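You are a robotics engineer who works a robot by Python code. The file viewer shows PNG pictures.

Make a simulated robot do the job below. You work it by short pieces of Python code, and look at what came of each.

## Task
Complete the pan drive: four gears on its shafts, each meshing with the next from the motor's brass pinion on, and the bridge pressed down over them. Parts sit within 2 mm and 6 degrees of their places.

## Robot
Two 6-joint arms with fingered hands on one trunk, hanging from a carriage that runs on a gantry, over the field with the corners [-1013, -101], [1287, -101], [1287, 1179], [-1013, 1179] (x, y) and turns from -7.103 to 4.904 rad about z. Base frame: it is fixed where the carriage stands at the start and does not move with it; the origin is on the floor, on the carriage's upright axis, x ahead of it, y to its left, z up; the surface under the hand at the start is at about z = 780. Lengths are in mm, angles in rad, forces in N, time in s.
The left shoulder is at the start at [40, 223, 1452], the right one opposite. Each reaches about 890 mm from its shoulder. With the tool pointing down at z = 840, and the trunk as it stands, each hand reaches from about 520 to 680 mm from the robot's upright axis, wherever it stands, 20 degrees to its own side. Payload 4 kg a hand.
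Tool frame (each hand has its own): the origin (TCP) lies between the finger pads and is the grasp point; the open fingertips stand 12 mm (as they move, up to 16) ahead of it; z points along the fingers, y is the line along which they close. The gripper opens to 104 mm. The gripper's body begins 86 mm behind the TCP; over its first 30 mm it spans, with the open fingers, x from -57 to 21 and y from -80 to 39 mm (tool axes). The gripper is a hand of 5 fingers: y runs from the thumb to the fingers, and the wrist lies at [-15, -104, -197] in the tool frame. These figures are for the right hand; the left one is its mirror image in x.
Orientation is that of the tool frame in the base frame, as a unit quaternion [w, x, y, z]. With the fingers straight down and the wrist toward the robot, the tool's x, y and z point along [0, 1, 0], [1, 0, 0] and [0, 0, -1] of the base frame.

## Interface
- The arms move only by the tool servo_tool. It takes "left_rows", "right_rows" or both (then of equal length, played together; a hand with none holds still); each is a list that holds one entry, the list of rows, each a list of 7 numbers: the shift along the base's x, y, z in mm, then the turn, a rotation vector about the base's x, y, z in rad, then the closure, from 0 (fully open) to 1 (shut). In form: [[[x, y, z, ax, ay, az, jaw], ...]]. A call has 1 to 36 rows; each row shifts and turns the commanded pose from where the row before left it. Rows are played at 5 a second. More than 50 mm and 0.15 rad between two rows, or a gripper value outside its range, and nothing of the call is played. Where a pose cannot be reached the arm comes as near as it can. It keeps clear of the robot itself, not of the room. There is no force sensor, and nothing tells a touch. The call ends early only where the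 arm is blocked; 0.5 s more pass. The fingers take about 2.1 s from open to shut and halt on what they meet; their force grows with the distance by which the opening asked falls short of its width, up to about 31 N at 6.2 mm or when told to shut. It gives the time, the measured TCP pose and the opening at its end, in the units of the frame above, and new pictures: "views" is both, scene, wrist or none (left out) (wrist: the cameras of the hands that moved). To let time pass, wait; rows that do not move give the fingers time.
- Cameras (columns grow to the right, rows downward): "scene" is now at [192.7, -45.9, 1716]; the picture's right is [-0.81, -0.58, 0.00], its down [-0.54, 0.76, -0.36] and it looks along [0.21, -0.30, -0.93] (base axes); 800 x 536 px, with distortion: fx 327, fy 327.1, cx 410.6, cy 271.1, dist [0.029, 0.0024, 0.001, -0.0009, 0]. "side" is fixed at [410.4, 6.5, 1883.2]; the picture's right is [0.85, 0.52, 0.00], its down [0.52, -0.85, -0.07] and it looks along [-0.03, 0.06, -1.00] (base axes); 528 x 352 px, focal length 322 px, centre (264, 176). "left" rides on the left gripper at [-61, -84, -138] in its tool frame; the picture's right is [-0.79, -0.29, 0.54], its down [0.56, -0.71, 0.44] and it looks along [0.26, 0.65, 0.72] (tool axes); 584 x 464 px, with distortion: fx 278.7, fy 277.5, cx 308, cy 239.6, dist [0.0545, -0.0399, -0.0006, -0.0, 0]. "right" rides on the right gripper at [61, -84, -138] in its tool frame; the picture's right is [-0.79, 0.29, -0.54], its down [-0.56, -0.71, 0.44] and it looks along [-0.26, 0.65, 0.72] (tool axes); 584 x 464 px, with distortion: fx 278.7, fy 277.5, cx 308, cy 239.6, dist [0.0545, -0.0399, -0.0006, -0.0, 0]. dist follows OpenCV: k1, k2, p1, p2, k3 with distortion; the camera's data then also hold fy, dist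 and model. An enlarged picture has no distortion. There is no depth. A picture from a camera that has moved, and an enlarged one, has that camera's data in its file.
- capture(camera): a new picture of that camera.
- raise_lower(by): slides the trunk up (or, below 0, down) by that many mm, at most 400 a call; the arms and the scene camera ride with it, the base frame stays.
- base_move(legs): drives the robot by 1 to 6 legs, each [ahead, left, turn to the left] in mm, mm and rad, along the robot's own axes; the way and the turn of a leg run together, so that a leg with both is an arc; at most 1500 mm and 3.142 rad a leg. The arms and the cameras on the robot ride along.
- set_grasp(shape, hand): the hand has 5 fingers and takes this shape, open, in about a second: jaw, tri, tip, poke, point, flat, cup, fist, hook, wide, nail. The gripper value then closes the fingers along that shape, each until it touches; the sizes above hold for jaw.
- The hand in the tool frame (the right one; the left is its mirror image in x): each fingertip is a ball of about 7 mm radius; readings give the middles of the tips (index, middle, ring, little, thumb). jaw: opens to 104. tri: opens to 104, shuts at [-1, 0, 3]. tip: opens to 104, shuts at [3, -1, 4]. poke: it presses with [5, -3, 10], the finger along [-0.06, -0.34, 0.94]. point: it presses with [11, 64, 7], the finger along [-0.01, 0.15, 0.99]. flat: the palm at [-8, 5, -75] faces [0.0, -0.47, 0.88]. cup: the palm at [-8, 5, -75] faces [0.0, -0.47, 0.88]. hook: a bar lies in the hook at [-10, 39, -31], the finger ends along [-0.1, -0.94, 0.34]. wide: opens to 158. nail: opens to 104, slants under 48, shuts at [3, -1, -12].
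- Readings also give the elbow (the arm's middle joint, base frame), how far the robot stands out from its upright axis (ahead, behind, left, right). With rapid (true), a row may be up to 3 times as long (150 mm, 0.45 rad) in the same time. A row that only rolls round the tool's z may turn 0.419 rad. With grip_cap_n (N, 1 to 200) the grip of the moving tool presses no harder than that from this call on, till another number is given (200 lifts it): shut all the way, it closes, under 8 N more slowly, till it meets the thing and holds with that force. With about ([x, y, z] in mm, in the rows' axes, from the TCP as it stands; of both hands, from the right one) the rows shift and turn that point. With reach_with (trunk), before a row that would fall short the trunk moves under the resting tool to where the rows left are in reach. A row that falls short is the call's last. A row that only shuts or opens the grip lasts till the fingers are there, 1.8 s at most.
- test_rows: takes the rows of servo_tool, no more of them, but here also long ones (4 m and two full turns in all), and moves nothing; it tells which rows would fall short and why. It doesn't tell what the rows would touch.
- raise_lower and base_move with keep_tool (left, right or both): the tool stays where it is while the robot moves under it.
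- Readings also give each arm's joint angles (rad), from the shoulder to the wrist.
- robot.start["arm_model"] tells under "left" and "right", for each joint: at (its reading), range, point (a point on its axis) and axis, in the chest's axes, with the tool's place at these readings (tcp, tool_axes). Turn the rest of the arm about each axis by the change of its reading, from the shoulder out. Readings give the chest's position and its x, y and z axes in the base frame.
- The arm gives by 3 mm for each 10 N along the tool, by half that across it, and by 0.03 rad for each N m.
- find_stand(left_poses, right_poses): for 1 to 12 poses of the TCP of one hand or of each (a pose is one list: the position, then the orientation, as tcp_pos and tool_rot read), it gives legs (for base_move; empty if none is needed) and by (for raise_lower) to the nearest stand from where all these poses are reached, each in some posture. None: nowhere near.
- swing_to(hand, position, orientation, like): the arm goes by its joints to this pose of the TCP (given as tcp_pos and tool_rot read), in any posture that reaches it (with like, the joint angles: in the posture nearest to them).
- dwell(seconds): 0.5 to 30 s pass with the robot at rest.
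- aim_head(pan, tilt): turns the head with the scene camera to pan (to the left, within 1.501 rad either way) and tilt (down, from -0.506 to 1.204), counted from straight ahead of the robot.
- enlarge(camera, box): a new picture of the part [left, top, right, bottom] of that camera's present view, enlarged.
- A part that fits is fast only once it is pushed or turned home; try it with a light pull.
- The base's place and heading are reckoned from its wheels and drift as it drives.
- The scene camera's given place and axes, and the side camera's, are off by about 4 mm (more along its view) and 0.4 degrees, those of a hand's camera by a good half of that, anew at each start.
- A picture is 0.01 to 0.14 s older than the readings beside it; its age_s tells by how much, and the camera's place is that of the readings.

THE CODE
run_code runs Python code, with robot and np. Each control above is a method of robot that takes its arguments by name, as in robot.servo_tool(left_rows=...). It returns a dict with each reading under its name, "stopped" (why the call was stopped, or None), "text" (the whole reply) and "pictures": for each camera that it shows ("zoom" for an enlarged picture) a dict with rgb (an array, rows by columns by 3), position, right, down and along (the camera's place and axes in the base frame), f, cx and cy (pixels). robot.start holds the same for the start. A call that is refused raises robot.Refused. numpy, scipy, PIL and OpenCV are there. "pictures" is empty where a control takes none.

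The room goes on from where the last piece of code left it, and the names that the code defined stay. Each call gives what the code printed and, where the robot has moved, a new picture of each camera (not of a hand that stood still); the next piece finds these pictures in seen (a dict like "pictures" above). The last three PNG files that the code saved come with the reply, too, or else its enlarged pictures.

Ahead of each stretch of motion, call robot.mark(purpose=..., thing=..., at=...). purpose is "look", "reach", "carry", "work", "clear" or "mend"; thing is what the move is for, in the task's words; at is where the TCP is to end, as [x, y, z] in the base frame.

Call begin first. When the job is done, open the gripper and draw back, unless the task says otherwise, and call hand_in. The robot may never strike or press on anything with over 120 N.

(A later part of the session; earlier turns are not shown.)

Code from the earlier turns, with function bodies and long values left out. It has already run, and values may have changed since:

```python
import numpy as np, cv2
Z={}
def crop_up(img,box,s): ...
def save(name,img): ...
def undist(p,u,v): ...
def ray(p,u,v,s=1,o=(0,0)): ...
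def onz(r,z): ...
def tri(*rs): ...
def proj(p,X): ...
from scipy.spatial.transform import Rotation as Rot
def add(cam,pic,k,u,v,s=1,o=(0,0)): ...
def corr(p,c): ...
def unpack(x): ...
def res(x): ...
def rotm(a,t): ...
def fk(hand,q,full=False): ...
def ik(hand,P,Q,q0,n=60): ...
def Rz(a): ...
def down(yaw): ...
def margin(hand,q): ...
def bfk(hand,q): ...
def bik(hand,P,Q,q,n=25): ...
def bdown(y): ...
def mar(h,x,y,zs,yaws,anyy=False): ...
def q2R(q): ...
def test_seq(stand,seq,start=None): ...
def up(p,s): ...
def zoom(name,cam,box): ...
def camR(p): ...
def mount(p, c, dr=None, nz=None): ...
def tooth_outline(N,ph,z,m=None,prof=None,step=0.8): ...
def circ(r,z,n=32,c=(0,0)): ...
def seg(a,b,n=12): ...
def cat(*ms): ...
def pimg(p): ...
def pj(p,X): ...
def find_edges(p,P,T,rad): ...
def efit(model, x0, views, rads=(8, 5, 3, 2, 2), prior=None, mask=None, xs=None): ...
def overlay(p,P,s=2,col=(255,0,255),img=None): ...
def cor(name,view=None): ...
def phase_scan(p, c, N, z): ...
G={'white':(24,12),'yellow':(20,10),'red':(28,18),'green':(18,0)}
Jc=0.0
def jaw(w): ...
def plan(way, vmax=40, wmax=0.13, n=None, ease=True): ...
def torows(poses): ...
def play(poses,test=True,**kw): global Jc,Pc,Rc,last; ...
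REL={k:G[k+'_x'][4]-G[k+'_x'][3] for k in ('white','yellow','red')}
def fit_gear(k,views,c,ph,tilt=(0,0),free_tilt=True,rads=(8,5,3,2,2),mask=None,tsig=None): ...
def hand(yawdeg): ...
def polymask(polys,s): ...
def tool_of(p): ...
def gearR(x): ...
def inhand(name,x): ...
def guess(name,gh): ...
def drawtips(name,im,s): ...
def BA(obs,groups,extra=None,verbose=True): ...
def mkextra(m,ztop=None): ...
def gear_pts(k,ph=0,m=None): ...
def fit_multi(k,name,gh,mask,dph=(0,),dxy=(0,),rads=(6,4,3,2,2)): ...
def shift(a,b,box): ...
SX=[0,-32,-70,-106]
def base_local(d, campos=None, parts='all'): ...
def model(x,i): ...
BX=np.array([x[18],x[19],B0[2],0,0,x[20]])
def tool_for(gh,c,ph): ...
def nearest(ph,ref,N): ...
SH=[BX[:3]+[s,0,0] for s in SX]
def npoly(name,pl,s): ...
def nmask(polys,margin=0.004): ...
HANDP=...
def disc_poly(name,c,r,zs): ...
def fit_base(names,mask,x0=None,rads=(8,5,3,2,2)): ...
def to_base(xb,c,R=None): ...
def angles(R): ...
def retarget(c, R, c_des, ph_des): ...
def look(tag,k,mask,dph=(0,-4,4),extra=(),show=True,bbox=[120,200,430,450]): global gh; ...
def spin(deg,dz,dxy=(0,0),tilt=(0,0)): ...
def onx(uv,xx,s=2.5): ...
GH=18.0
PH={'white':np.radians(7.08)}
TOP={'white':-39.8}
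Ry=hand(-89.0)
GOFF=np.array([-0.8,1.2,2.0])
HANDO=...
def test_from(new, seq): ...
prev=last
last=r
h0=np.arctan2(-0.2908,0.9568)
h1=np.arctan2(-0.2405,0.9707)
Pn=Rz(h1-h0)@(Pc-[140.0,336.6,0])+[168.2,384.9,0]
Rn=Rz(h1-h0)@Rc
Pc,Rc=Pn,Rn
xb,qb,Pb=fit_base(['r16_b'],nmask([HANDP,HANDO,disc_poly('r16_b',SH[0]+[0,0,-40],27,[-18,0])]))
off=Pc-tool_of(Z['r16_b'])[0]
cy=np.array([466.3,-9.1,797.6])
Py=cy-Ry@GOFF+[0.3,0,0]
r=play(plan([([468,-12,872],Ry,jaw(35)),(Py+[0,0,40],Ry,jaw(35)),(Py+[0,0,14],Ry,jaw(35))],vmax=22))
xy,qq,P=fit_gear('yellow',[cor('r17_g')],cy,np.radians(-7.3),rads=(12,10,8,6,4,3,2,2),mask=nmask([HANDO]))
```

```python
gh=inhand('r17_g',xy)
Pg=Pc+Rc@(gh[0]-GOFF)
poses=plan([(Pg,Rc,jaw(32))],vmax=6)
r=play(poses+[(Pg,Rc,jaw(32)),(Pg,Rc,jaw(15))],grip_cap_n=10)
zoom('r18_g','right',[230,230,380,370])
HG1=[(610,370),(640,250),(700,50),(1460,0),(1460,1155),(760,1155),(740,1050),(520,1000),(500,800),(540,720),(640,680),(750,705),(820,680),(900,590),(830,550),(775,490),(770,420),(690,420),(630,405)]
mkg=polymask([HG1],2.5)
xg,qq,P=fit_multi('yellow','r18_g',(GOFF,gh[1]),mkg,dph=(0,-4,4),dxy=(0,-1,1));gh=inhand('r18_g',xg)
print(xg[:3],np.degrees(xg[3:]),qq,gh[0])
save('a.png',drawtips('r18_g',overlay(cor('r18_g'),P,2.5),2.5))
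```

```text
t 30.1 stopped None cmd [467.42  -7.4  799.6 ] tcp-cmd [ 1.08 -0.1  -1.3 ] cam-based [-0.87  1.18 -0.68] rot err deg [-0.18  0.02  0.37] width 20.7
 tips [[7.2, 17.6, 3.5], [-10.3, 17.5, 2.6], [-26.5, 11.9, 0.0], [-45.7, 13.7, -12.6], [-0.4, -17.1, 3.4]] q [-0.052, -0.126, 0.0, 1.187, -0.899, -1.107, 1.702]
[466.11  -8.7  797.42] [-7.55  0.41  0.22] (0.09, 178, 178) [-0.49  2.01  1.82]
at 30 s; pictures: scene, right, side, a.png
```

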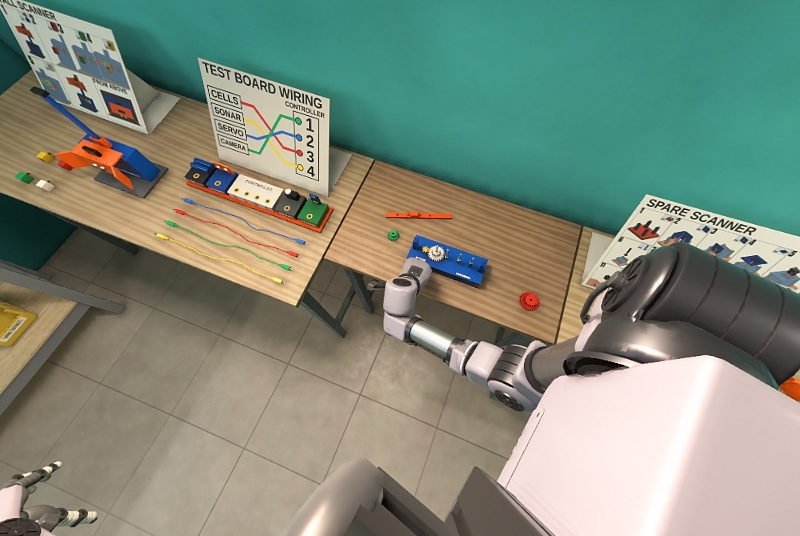

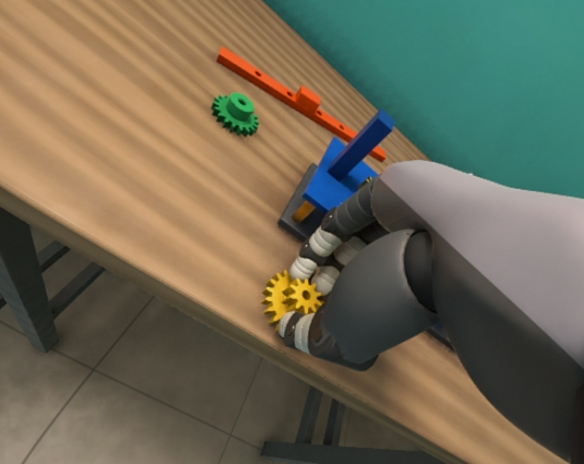

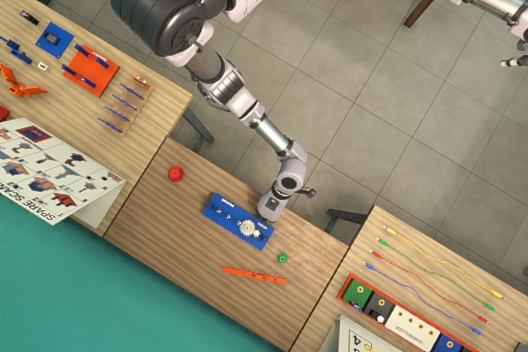

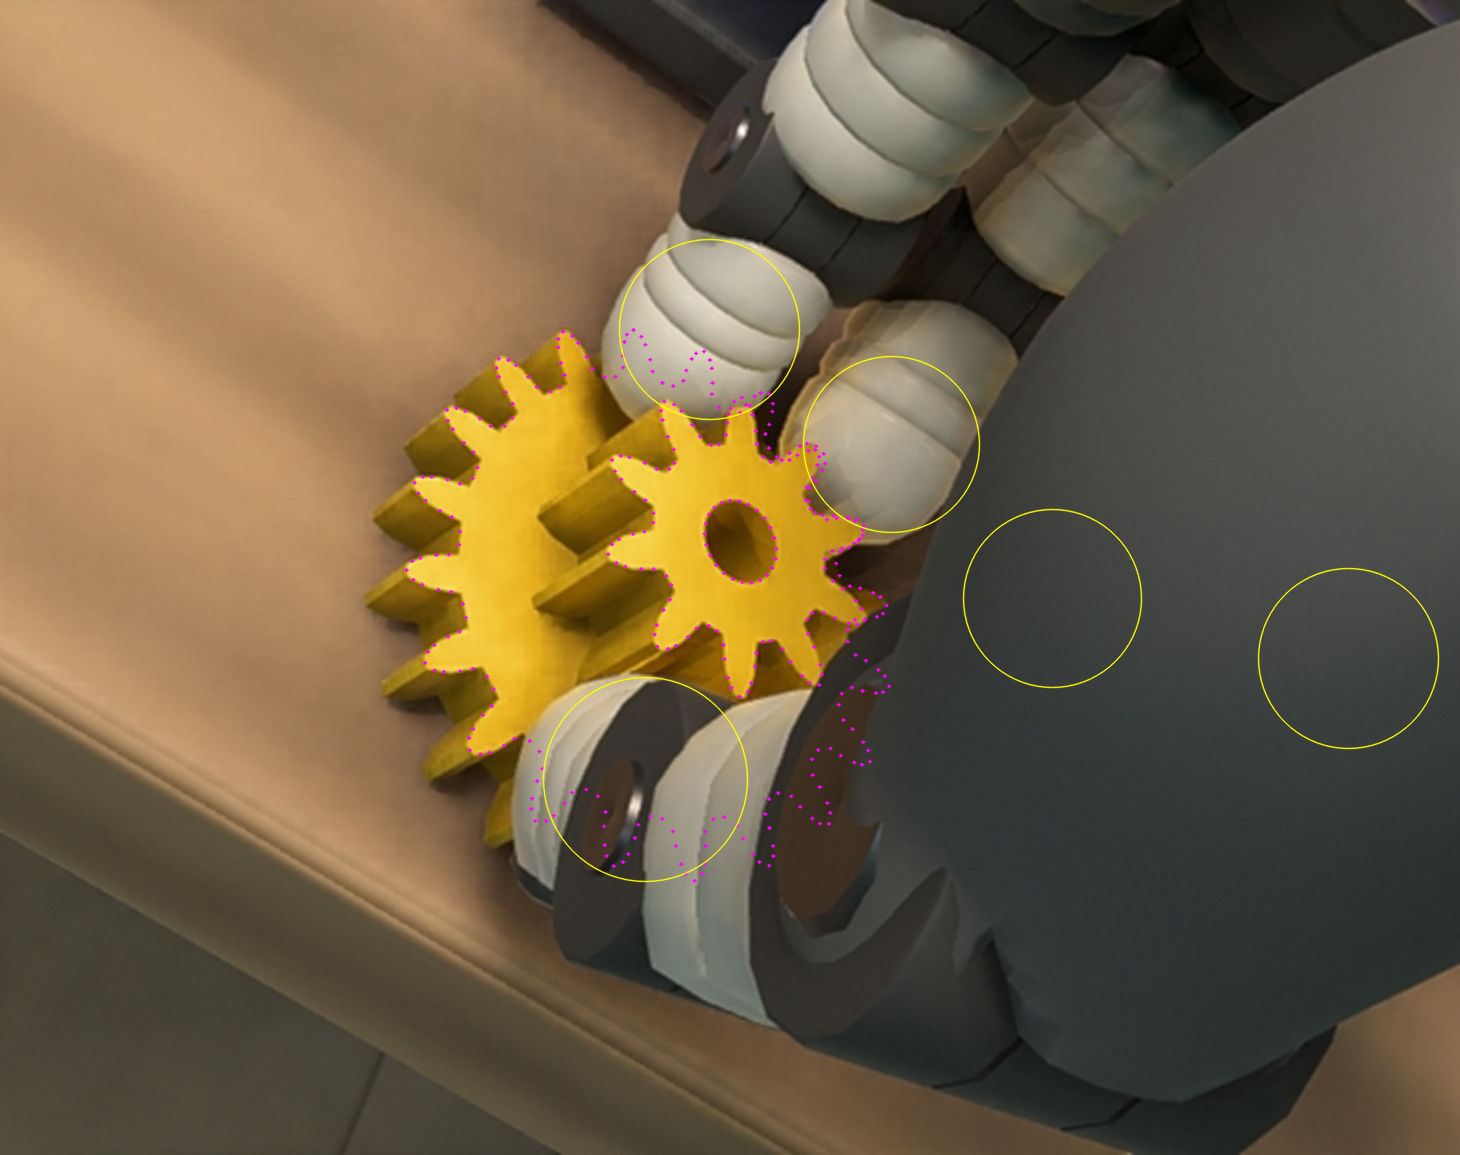

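```python
def mesh_phase(prev,k):
    # wheel phase of gear k that meshes with the previous gear's pinion
    N0=G[prev][1];N1=G[k][0];gap=nearest(PH[prev]+REL[prev]+np.pi/N0,np.pi,N0)
    return -(gap-np.pi)*N0/N1
phy=mesh_phase('white','yellow');print(np.degrees(phy))
Pt,Rt=tool_for(gh,SH[1]+[0,0,GH+7],nearest(phy,xg[3],20));Pt=Pt+[0.7,0,0.6];print(Pt)
robot.mark(purpose='carry',thing='yellow gear to the second shaft',at=(Pt-[0,0,56]).tolist())
r=play(plan([(Pc+[0,0,12],Rc,Jc),(Pc+[0,0,55],Rc,Jc),([440,-35,912],Rt,Jc),(Pt+[3,4,6],Rt,Jc),(Pt,Rt,Jc)],vmax=26))
EX=[('white',SH[0]+[0,0,TOP['white']])]
HANDP=npoly('r10_b',[(838,400),(885,290),(980,190),(1030,120),(1220,10),(2500,0),(2500,660),(1460,665),(1225,825),(1210,880),(1170,900),(1020,865),(900,840),(800,790),(778,740),(785,650),(830,610),(890,625),(940,610),(990,595),(1015,505),(975,535),(925,500),(925,460),(880,490),(840,470)],2.5)
if r: c,R,xb=look('r19','yellow',mkg,extra=EX,bbox=[100,190,420,450])
```

```text
0.31818214203953926
[391.72 -98.91 909.23]
t 32.6 stopped None cmd [391.72 -98.91 909.23] tcp-cmd [ 0.78 -2.19 -1.03] cam-based [-0.7  -0.48 -1.45] rot err deg [-0.33 -0.    0.02] width 16.8
 tips [[6.7, 15.2, 4.2], [-10.3, 17.5, 2.6], [-26.8, 11.7, 0.1], [-46.6, 12.2, -12.1], [-1.5, -17.1, 3.4]] q [-0.312, 0.154, 0.0, 1.794, -0.531, -1.267, 1.346]
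gear fit (0.08, 167, 168) in hand [-1.1   2.45  1.93] moved [-0.61  0.44  0.11] [-0.63 -2.8  -0.41]
base fit (0.19, 351, 362) [-0.25  0.37  0.14] [-0.16 -0.07 -0.09] GEAR in base [-32.18  -2.52  24.71] [ 0.62 -1.37  2.66]
at 33 s; pictures: scene, right, side, a.png
```

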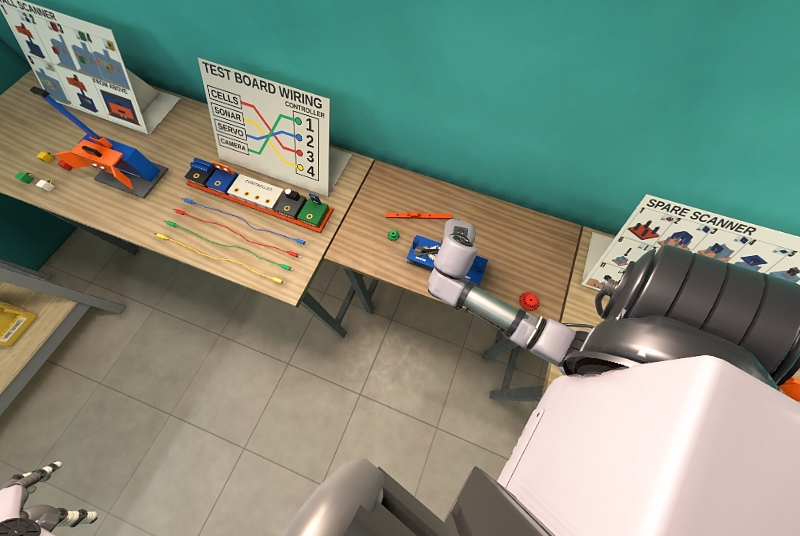

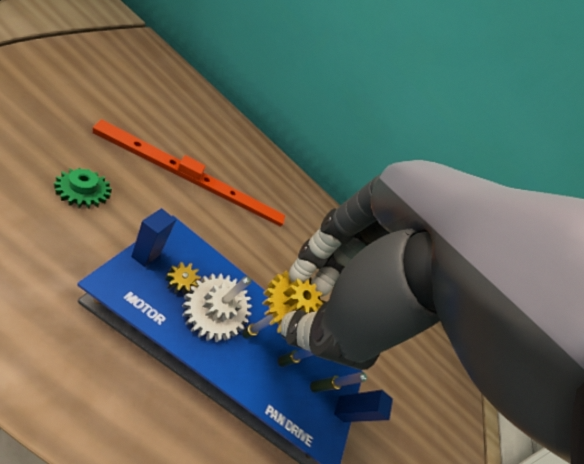

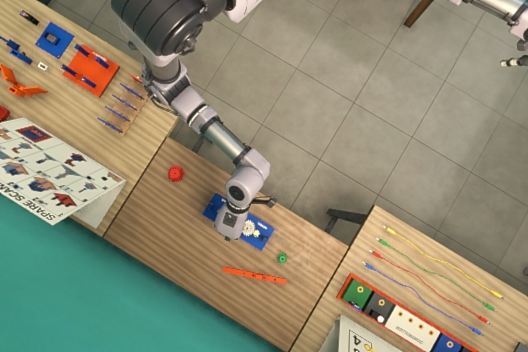

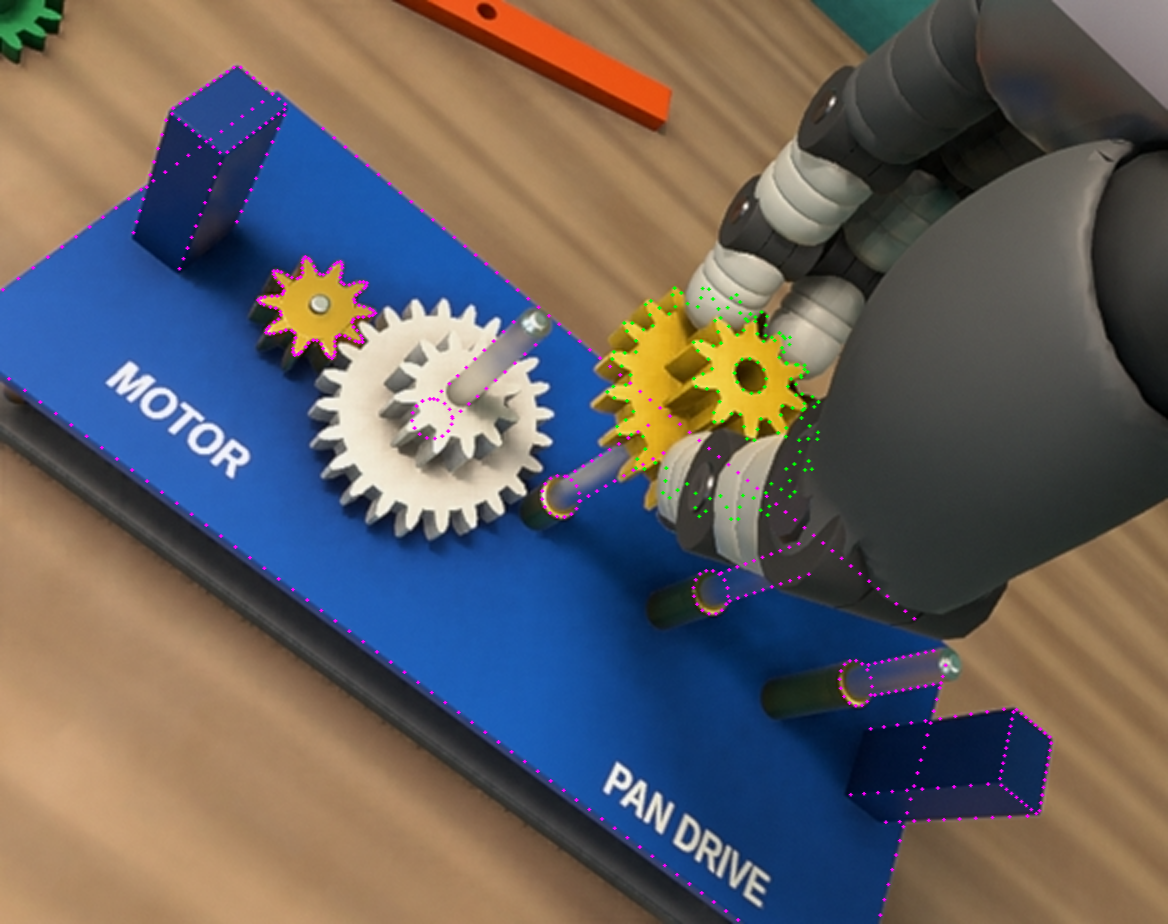

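```python
Pt,Rt=retarget(c,R,[SX[1],0,GH+2.5],phy)
r=play(plan([(Pt,Rt,Jc)],n=3,ease=False))
c,R,xb=look('r20','yellow',mkg,extra=EX,bbox=[100,190,420,450])
zoom('r20_w','right',[165,255,265,345])
xw,qq,P=fit_gear('white',[cor('r20_w')],xb[:3]+[0,0,-39.8],PH['white'],rads=(8,6,4,3,2,2));cw,Rw_=to_base(xb,xw[:3],gearR(xw));print(qq,cw,angles(Rw_))
```

```text
t 33.5 stopped None cmd [391.84 -96.44 905.11] tcp-cmd [-0.04 -0.36 -1.11] cam-based [-1.08  0.32 -1.03] rot err deg [-0.34  0.01  0.15] width 16.8
 tips [[6.7, 15.2, 4.2], [-10.3, 17.5, 2.6], [-26.8, 11.7, 0.1], [-46.6, 12.2, -12.1], [-1.5, -17.1, 3.4]] q [-0.337, 0.164, 0.0, 1.803, -0.499, -1.222, 1.384]
gear fit (0.09, 165, 166) in hand [-1.11  2.49  1.97] moved [-0.01  0.04  0.05] [-0.02 -0.02 -0.01]
base fit (0.18, 336, 343) [-0.68  0.88  0.72] [-0.01  0.07 -0.11] GEAR in base [-31.75   0.67  19.86] [ 0.6   0.07 -0.04]
(0.11, 381, 391) [  0.03   0.48 -39.44] [ 7.11  0.12 -0.16]
at 33 s; pictures: scene, right, side, a.png
```

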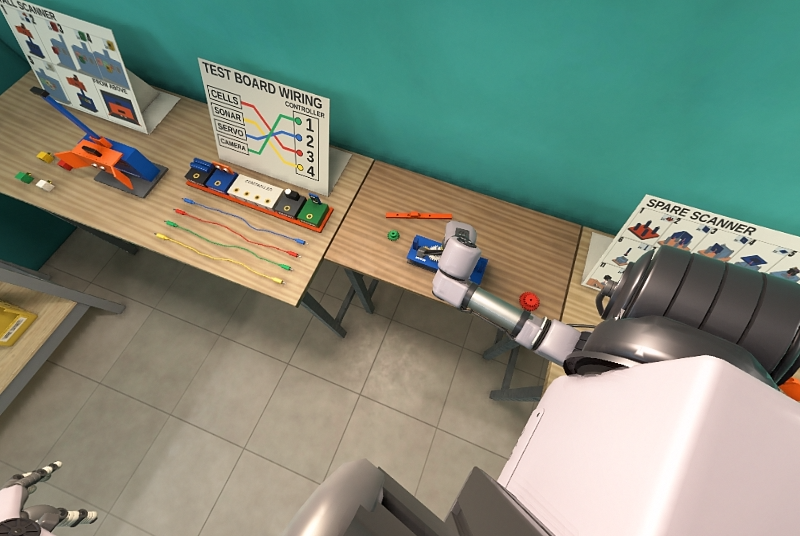

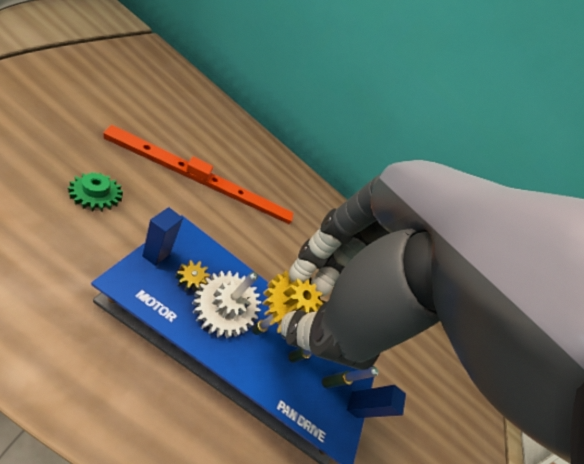

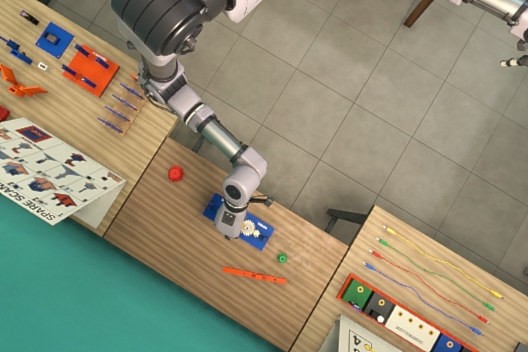

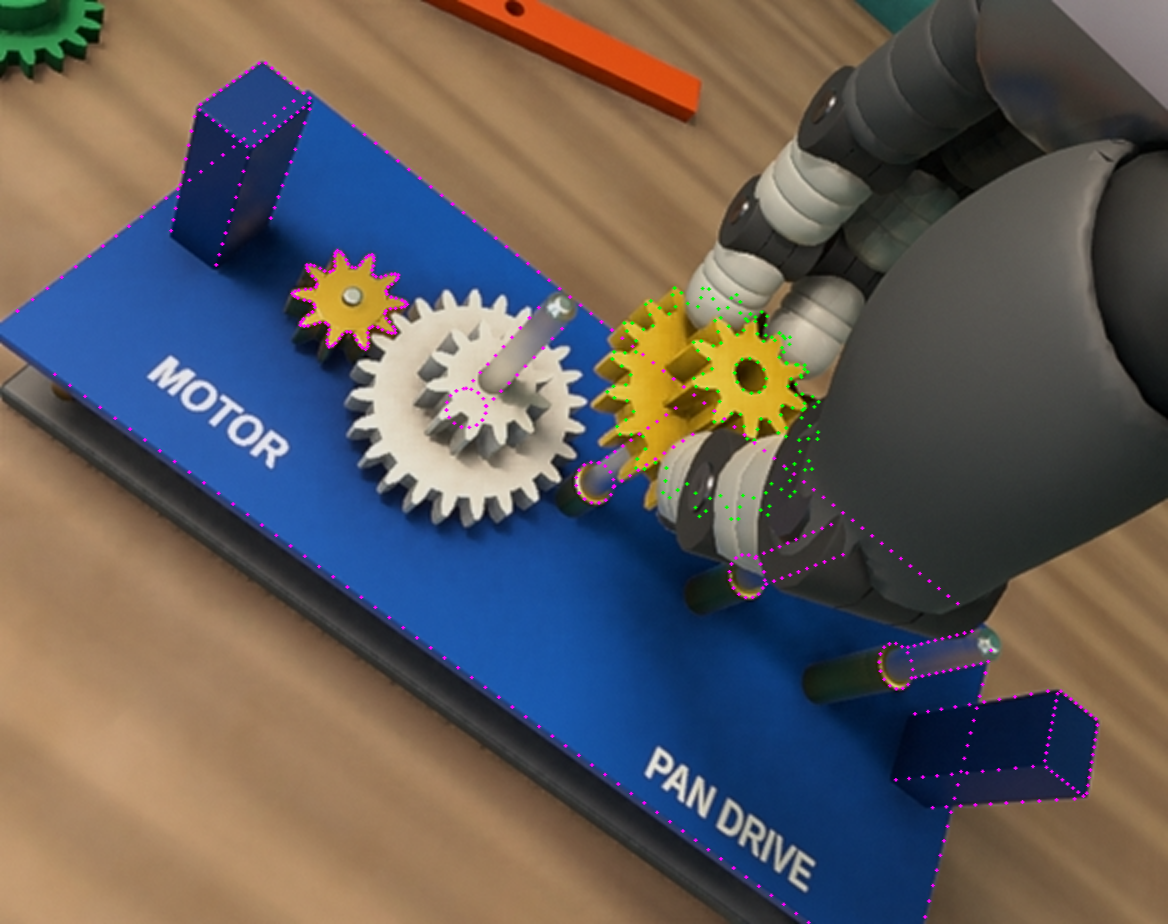

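```python
Pt,Rt=spin(-0.3,-1.0,(-0.15,-0.35))
r=play([(Pt,Rt,Jc)]+[(Pt-[0,0,d],Rt,Jc) for d in (2,4,6.5,9,12)])
c,R,xb=look('r21','yellow',mkg,extra=EX,bbox=[100,190,420,450],show=False)
if r['stopped'] is None and abs(c[2]-6.9)<1.8 and np.hypot(c[0]-SX[1],c[1])<0.9:
    Pt,Rt=spin(np.degrees(phy)-angles(R)[0],-18.5-c[2])
    r=play(plan([(Pt,Rt,Jc)],vmax=6))
    c,R,xb=look('r22','yellow',mkg,extra=EX,bbox=[100,180,420,440])
```

```text
t 34.9 stopped None cmd [391.7  -96.8  892.11] tcp-cmd [ 0.4  -0.5  -1.41] cam-based [-0.94  0.79 -1.83] rot err deg [-0.21 -0.1   0.11] width 16.8
 tips [[6.7, 15.2, 4.2], [-10.3, 17.5, 2.6], [-26.8, 11.7, 0.1], [-46.6, 12.2, -12.1], [-1.0, -16.0, 2.6]] q [-0.33, 0.157, 0.0, 1.756, -0.513, -1.19, 1.41]
gear fit (0.09, 165, 167) in hand [-1.14  2.55  1.99] moved [-0.03  0.06  0.02] [-0.08  0.02  0.01]
base fit (0.22, 325, 334) [-0.36  1.09 -0.22] [-0.13  0.04 -0.02] GEAR in base [-32.15   0.36   7.14] [ 0.1   0.01 -0.09]
t 36.6 stopped None cmd [391.69 -96.79 866.47] tcp-cmd [ 0.71 -0.61  0.03] cam-based [-0.17  0.63 -1.78] rot err deg [-0.21 -0.1  -0.11] width 16.8
 tips [[6.7, 15.2, 4.2], [-10.3, 17.5, 2.6], [-26.8, 11.7, 0.1], [-46.6, 12.2, -12.1], [-1.0, -16.0, 2.6]] q [-0.314, 0.147, 0.0, 1.658, -0.541, -1.117, 1.452]
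gear fit (0.1, 155, 160) in hand [-1.17  2.6   2.05] moved [-0.03  0.05  0.06] [-0.29  0.08 -0.07]
base fit (0.2, 278, 284) [-0.5   1.31 -0.42] [-0.02  0.07 -0.11] GEAR in base [-31.85   0.35 -18.46] [ 0.13 -0.3  -0.22]
at 37 s; pictures: scene, right, side, a.png
```

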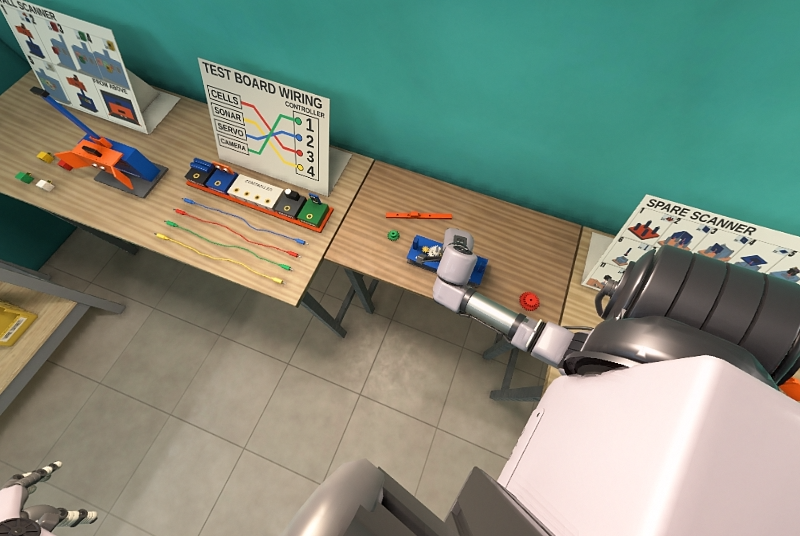

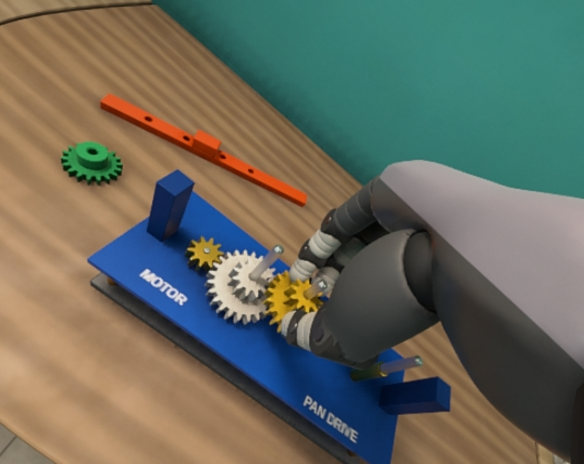

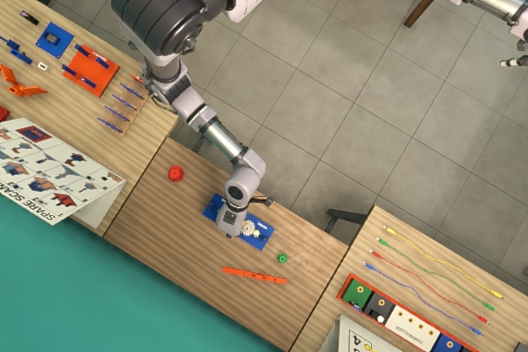

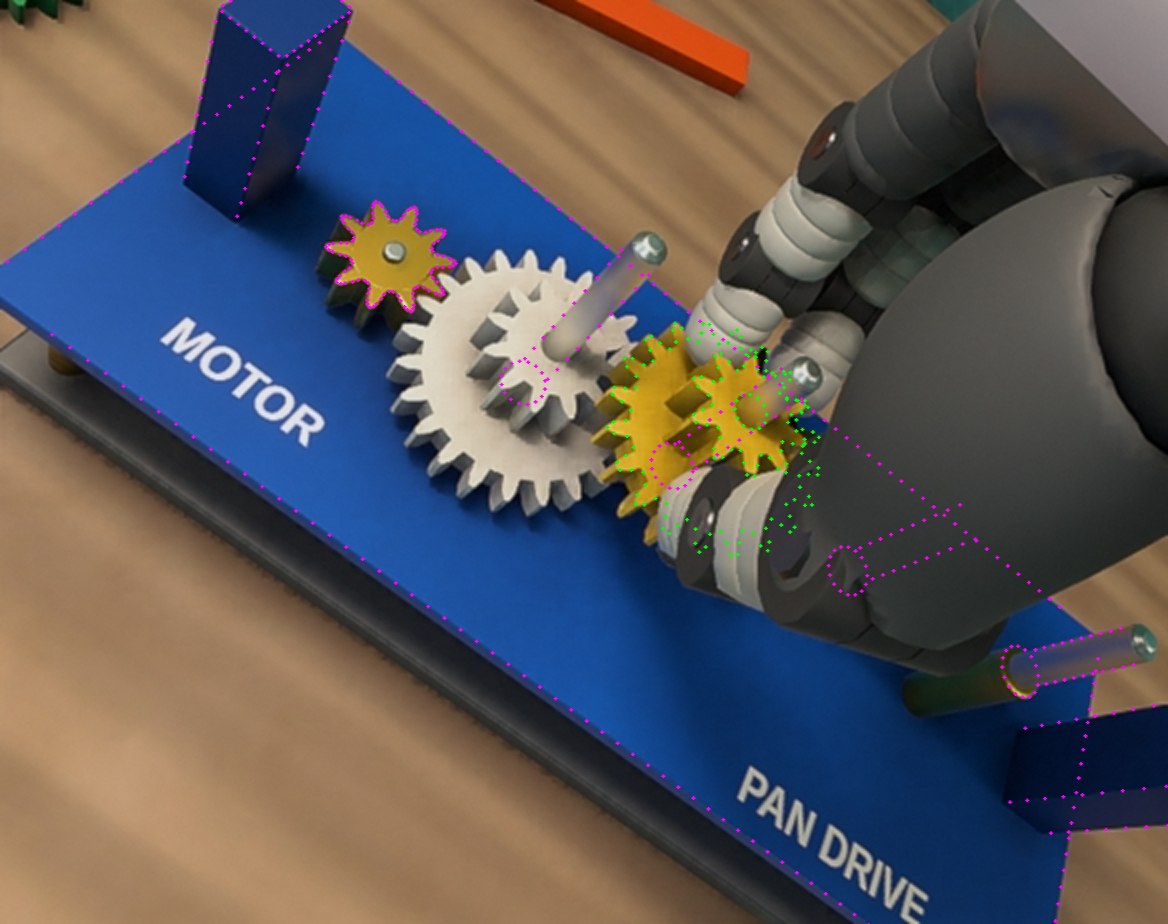

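```python
Pt,Rt=spin(0.2,-30.9-c[2])
r=play(plan([(Pt,Rt,Jc)],vmax=3.2))
c,R,xb=look('r23','yellow',mkg,extra=EX,bbox=[100,170,420,430],show=False)
p=zoom('r23_m','right',[215,245,315,330]);save('b.png',up(p,2))
```

```text
t 38.1 stopped None cmd [391.68 -96.79 854.03] tcp-cmd [ 0.12 -0.81 -0.23] cam-based [-0.83  0.69 -1.34] rot err deg [-0.23  0.02  0.26] width 16.8
 tips [[6.7, 15.2, 4.2], [-10.3, 17.5, 2.6], [-26.8, 11.7, 0.1], [-46.6, 12.2, -12.1], [-1.0, -16.0, 2.6]] q [-0.309, 0.141, 0.0, 1.611, -0.557, -1.077, 1.468]
gear fit (0.11, 150, 156) in hand [-1.21  2.65  2.04] moved [-0.05  0.05 -0.01] [ 0.08 -0.12  0.05]
base fit (0.22, 262, 263) [-0.68  0.9  -0.03] [-0.07 -0.   -0.16] GEAR in base [-31.81   0.33 -30.66] [ 0.6  -0.28 -0.07]
at 38 s; pictures: scene, right, side, b.png
```

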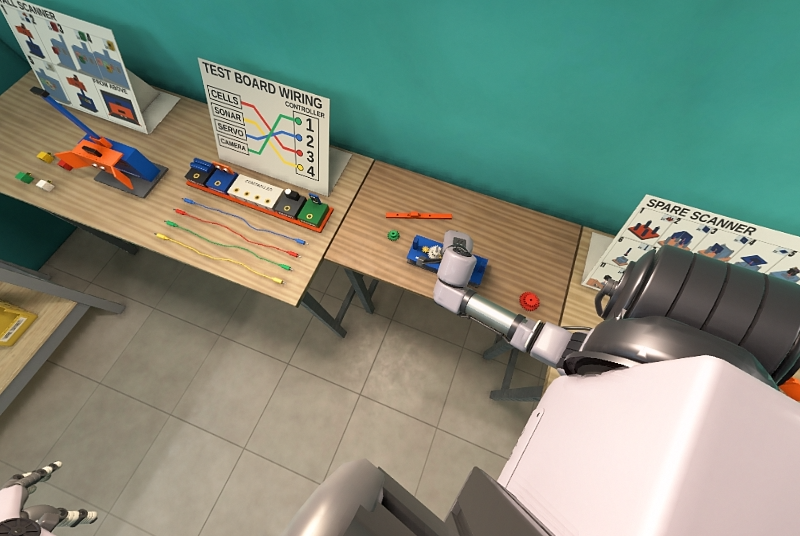

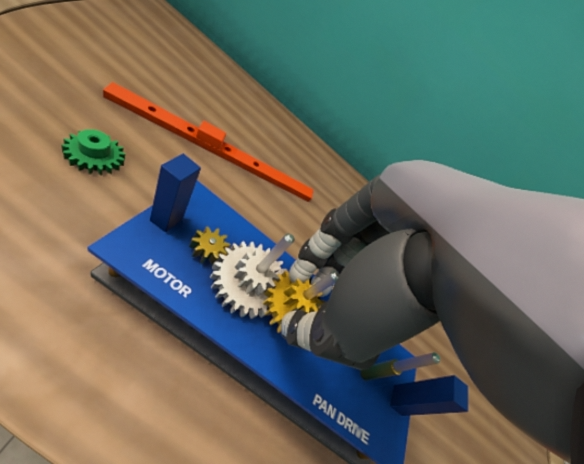

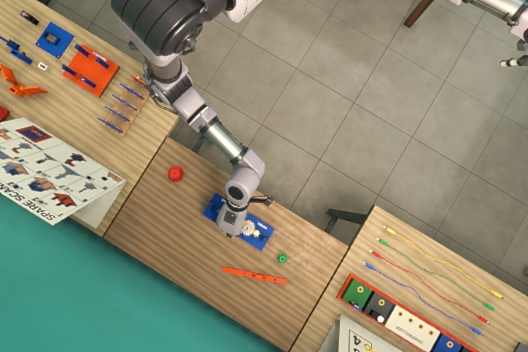

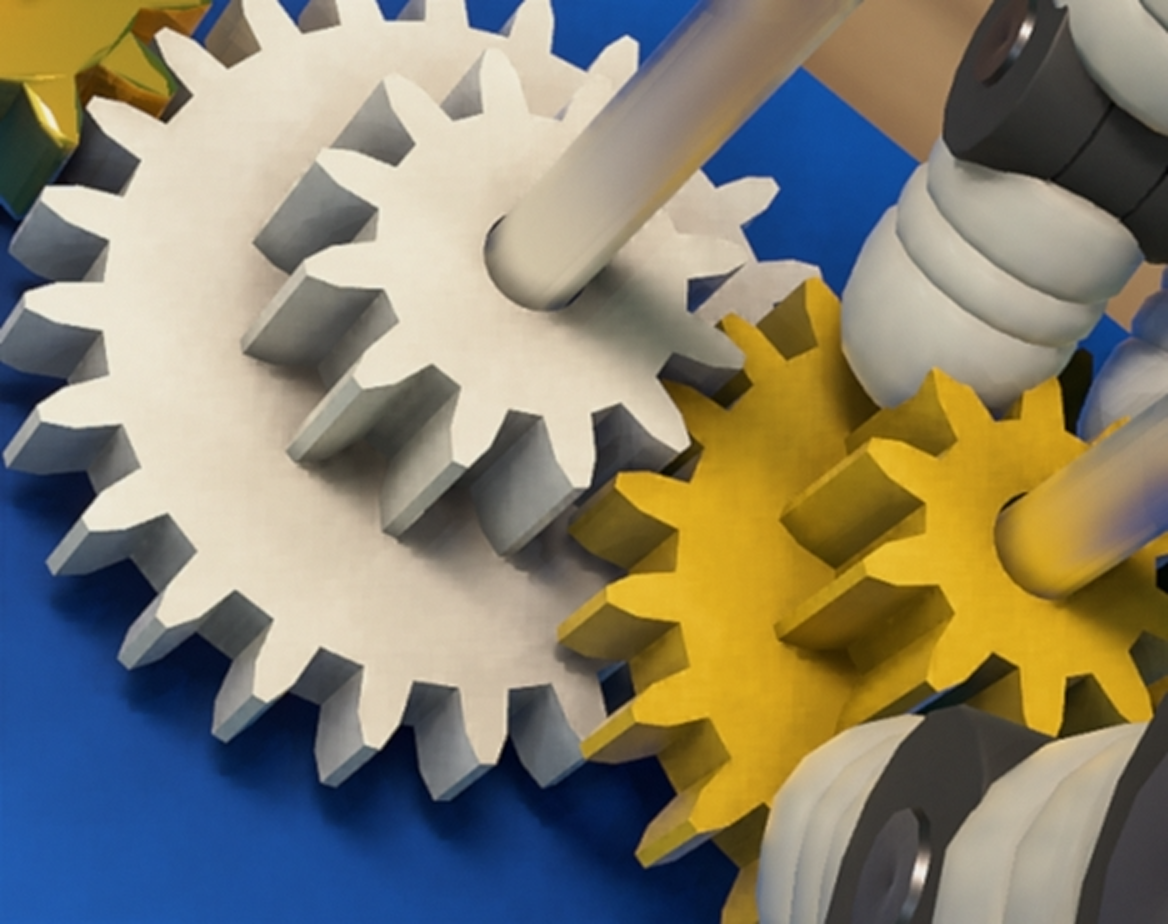

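```python
def release_and_check(tag,k,i,w,ztop,others,zup=905):
    P0_=Pc.copy();H=zup-P0_[2]
    r=play([(P0_+[0,0,0.5],Rc,jaw(w))]+[(P0_+[0,0,d],Rc,jaw(w)) for d in np.array([0.07,0.25,0.52,0.8,1])*H])
    zoom(tag+'_g','right',[200,235,345,380]);zoom(tag+'_b','right',[90,190,440,464])
    polys=[HANDP,HANDO]
    for kk,cc in others+[(k,SH[i]+[0,0,ztop])]: polys+=[disc_poly(tag+'_b',cc,G[kk][0]+2.5,[-18,-11]),disc_poly(tag+'_b',cc,(G[kk][1] or 8)+2.5,[0,-11])]
    xb,qb,Pb=fit_base([tag+'_b'],nmask(polys))
    xw,qq,P=fit_gear(k,[cor(tag+'_g')],xb[:3]+[SX[i],0.3,ztop],np.radians(angles(R)[0]),rads=(8,6,4,3,2,2),mask=nmask([HANDO]))
    c_,R_=to_base(xb,xw[:3],gearR(xw));print(qb,qq,xb[:3]-BX[:3],'seated',c_,angles(R_))
    save('a.png',overlay(cor(tag+'_g'),P[::3],2))
    PH[k]=np.radians(angles(R_)[0]);TOP[k]=c_[2]-0.3
    return c_
robot.mark(purpose='clear',thing='yellow gear',at=[391,-97,905])
c_=release_and_check('r24','yellow',1,32,-30.7,EX)
EX=EX+[('yellow',SH[1]+[0,0,TOP['yellow']])]
print(np.degrees(mesh_phase('yellow','red')))
```

```text
t 40.4 stopped None cmd [391.68 -96.79 905.  ] tcp-cmd [-0.58 -0.41 -0.4 ] cam-based [-1.33  0.89 -1.01] rot err deg [-0.11 -0.09  0.15] width 32.4
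 tips [[8.1, 23.4, 4.4], [-10.4, 23.3, 4.1], [-28.4, 23.0, -0.5], [-47.7, 24.0, -12.2], [-0.5, -24.3, 2.3]] q [-0.339, 0.168, 0.0, 1.805, -0.497, -1.223, 1.384]
(0.15, 311, 317) (0.15, 260, 278) [-0.58  1.5   0.41] seated [-31.8    0.47 -30.22] [-0.26  0.03  0.04]
3.304108050168547
at 40 s; pictures: scene, right, side, a.png
```

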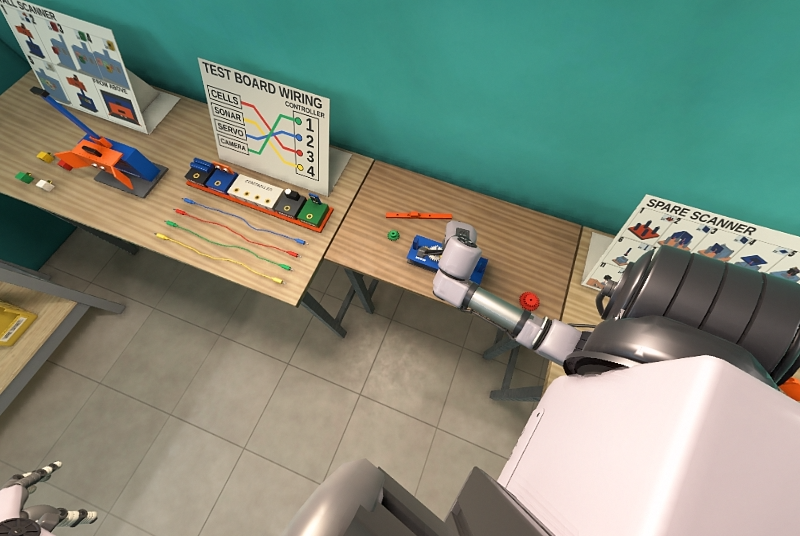

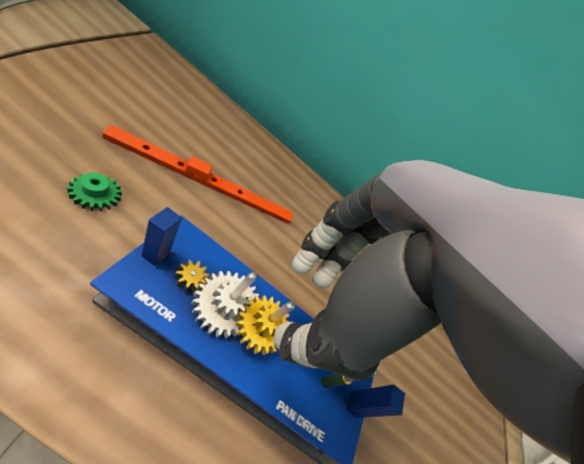

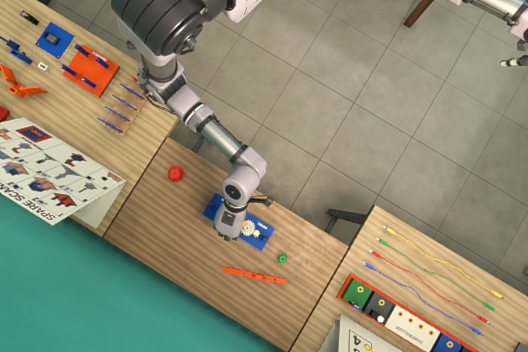

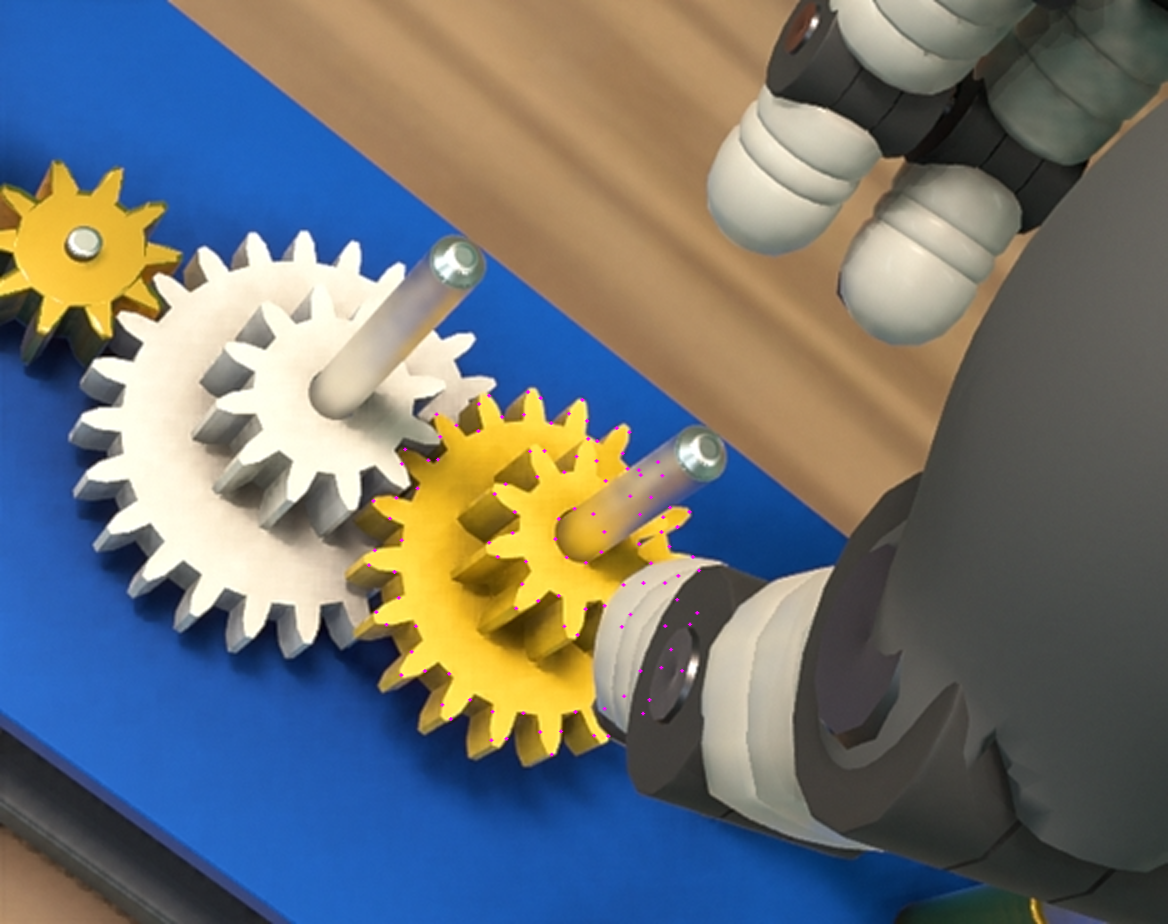

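```python
assert abs(c_[2]+30.5)<1.2
Rr_=hand(-82.5);cr=np.array([117.2,-76.0,797.4]);Pr=cr-Rr_@GOFF+[0.5,0,0.8]
robot.mark(purpose='reach',thing='red gear',at=Pr.tolist())
r=play(plan([([250,-88,908],Rr_,jaw(46)),([135,-77,862],Rr_,jaw(47)),(Pr+[0,0,30],Rr_,jaw(47)),(Pr+[0,0,16],Rr_,jaw(47))],vmax=36))
zoom('r25_g','right',[225,230,375,370])
xy,qq,P=fit_gear('red',[cor('r25_g')],cr,np.radians(-2.3),rads=(14,12,10,8,6,4,3,2,2),mask=nmask([HANDO]));print(xy[:3],np.degrees(xy[3:]),qq,inhand('r25_g',xy)[0])
save('a.png',overlay(cor('r25_g'),P,2))
```

```text
t 43.0 stopped None cmd [118.33 -74.64 816.16] tcp-cmd [-0.03  0.14 -0.76] cam-based [-0.92  0.97 -1.94] rot err deg [-0.04 -0.33 -0.04] width 45.7
 tips [[8.2, 30.3, 3.6], [-10.3, 30.7, 3.4], [-29.4, 30.9, 0.0], [-48.9, 30.2, -11.7], [0.4, -31.1, 2.9]] q [-0.937, 0.305, 0.0, 1.606, -0.806, -0.726, 2.094]
[117.48 -75.16 796.44] [-2.45  0.24 -0.05] (0.1, 361, 373) [-0.82  0.64 17.66]
at 43 s; pictures: scene, right, side, a.png
```

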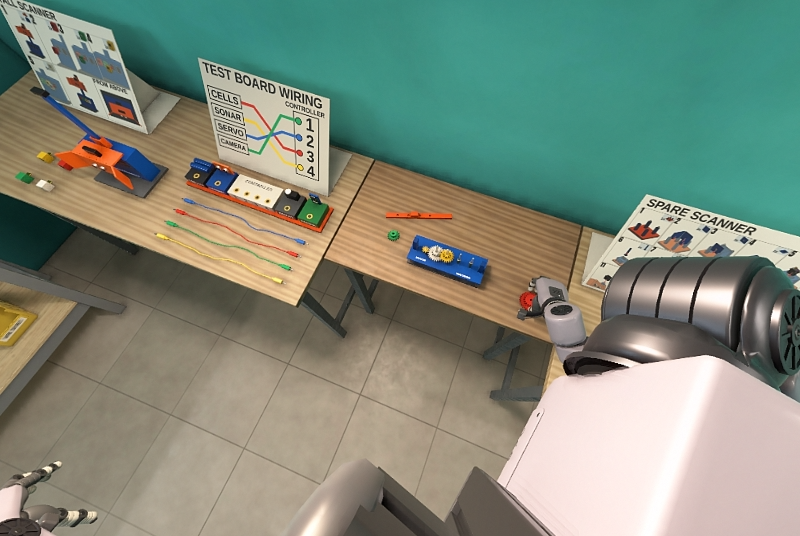

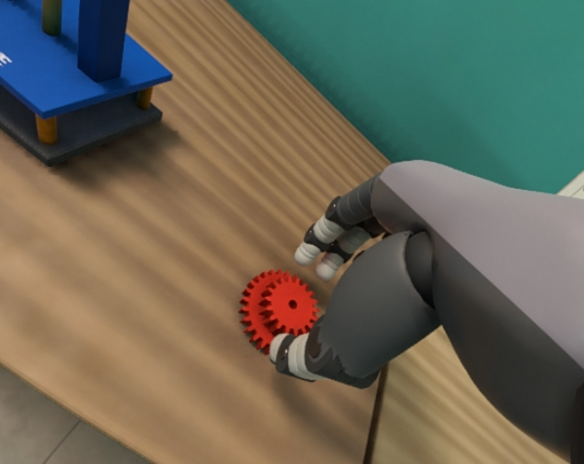

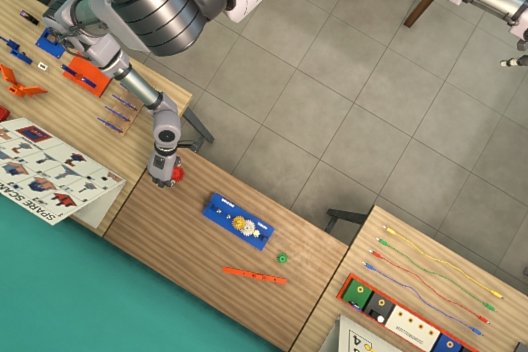

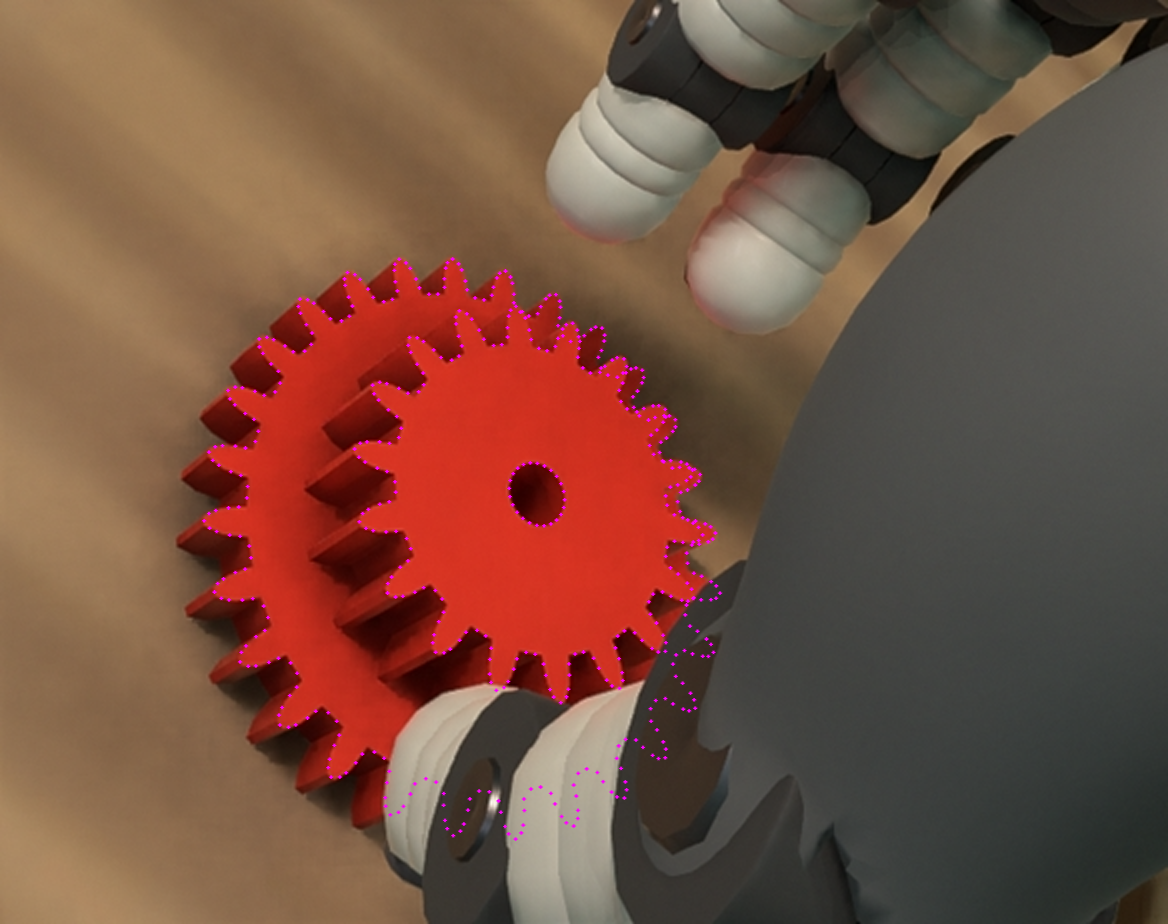

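```python
gh=inhand('r25_g',xy)
Pg=Pc+Rc@(gh[0]-GOFF)
poses=plan([(Pg,Rc,jaw(45))],vmax=6)
r=play(poses+[(Pg,Rc,jaw(45)),(Pg,Rc,jaw(28)),(Pg,Rc,jaw(28)),(Pg,Rc,jaw(28))],grip_cap_n=10)
zoom('r26_g','right',[230,230,380,370])
HG2=[(630,270),(660,170),(700,50),(1460,0),(1460,1155),(760,1155),(500,1100),(460,980),(470,850),(520,790),(620,770),(700,795),(780,780),(810,720),(900,655),(960,470),(870,450),(800,390),(790,310),(700,330),(650,315)]
mkr=polymask([HG2],2.5)
xg,qq,P=fit_multi('red','r26_g',(GOFF,gh[1]),mkr,dph=(0,-3,3),dxy=(0,-1,1));gh=inhand('r26_g',xg)
print(xg[:3],np.degrees(xg[3:]),qq,gh[0])
save('a.png',drawtips('r26_g',overlay(cor('r26_g'),P,2.5),2.5))
```

```text
t 45.7 stopped None cmd [118.31 -74.63 800.48] tcp-cmd [ 0.39 -0.37 -0.28] cam-based [-1.6   0.76 -0.17] rot err deg [-0.04 -0.33 -0.04] width 32.2
 tips [[7.1, 22.0, 4.2], [-10.2, 22.8, 4.1], [-27.3, 16.9, 0.1], [-47.9, 16.4, -11.5], [-1.5, -25.2, 2.7]] q [-0.902, 0.293, 0.0, 1.541, -0.836, -0.696, 2.119]
[116.38 -73.38 797.45] [-0.85 -0.69 -0.03] (0.11, 272, 290) [-0.64 -0.84  2.82]
at 46 s; pictures: scene, right, side, a.png
```

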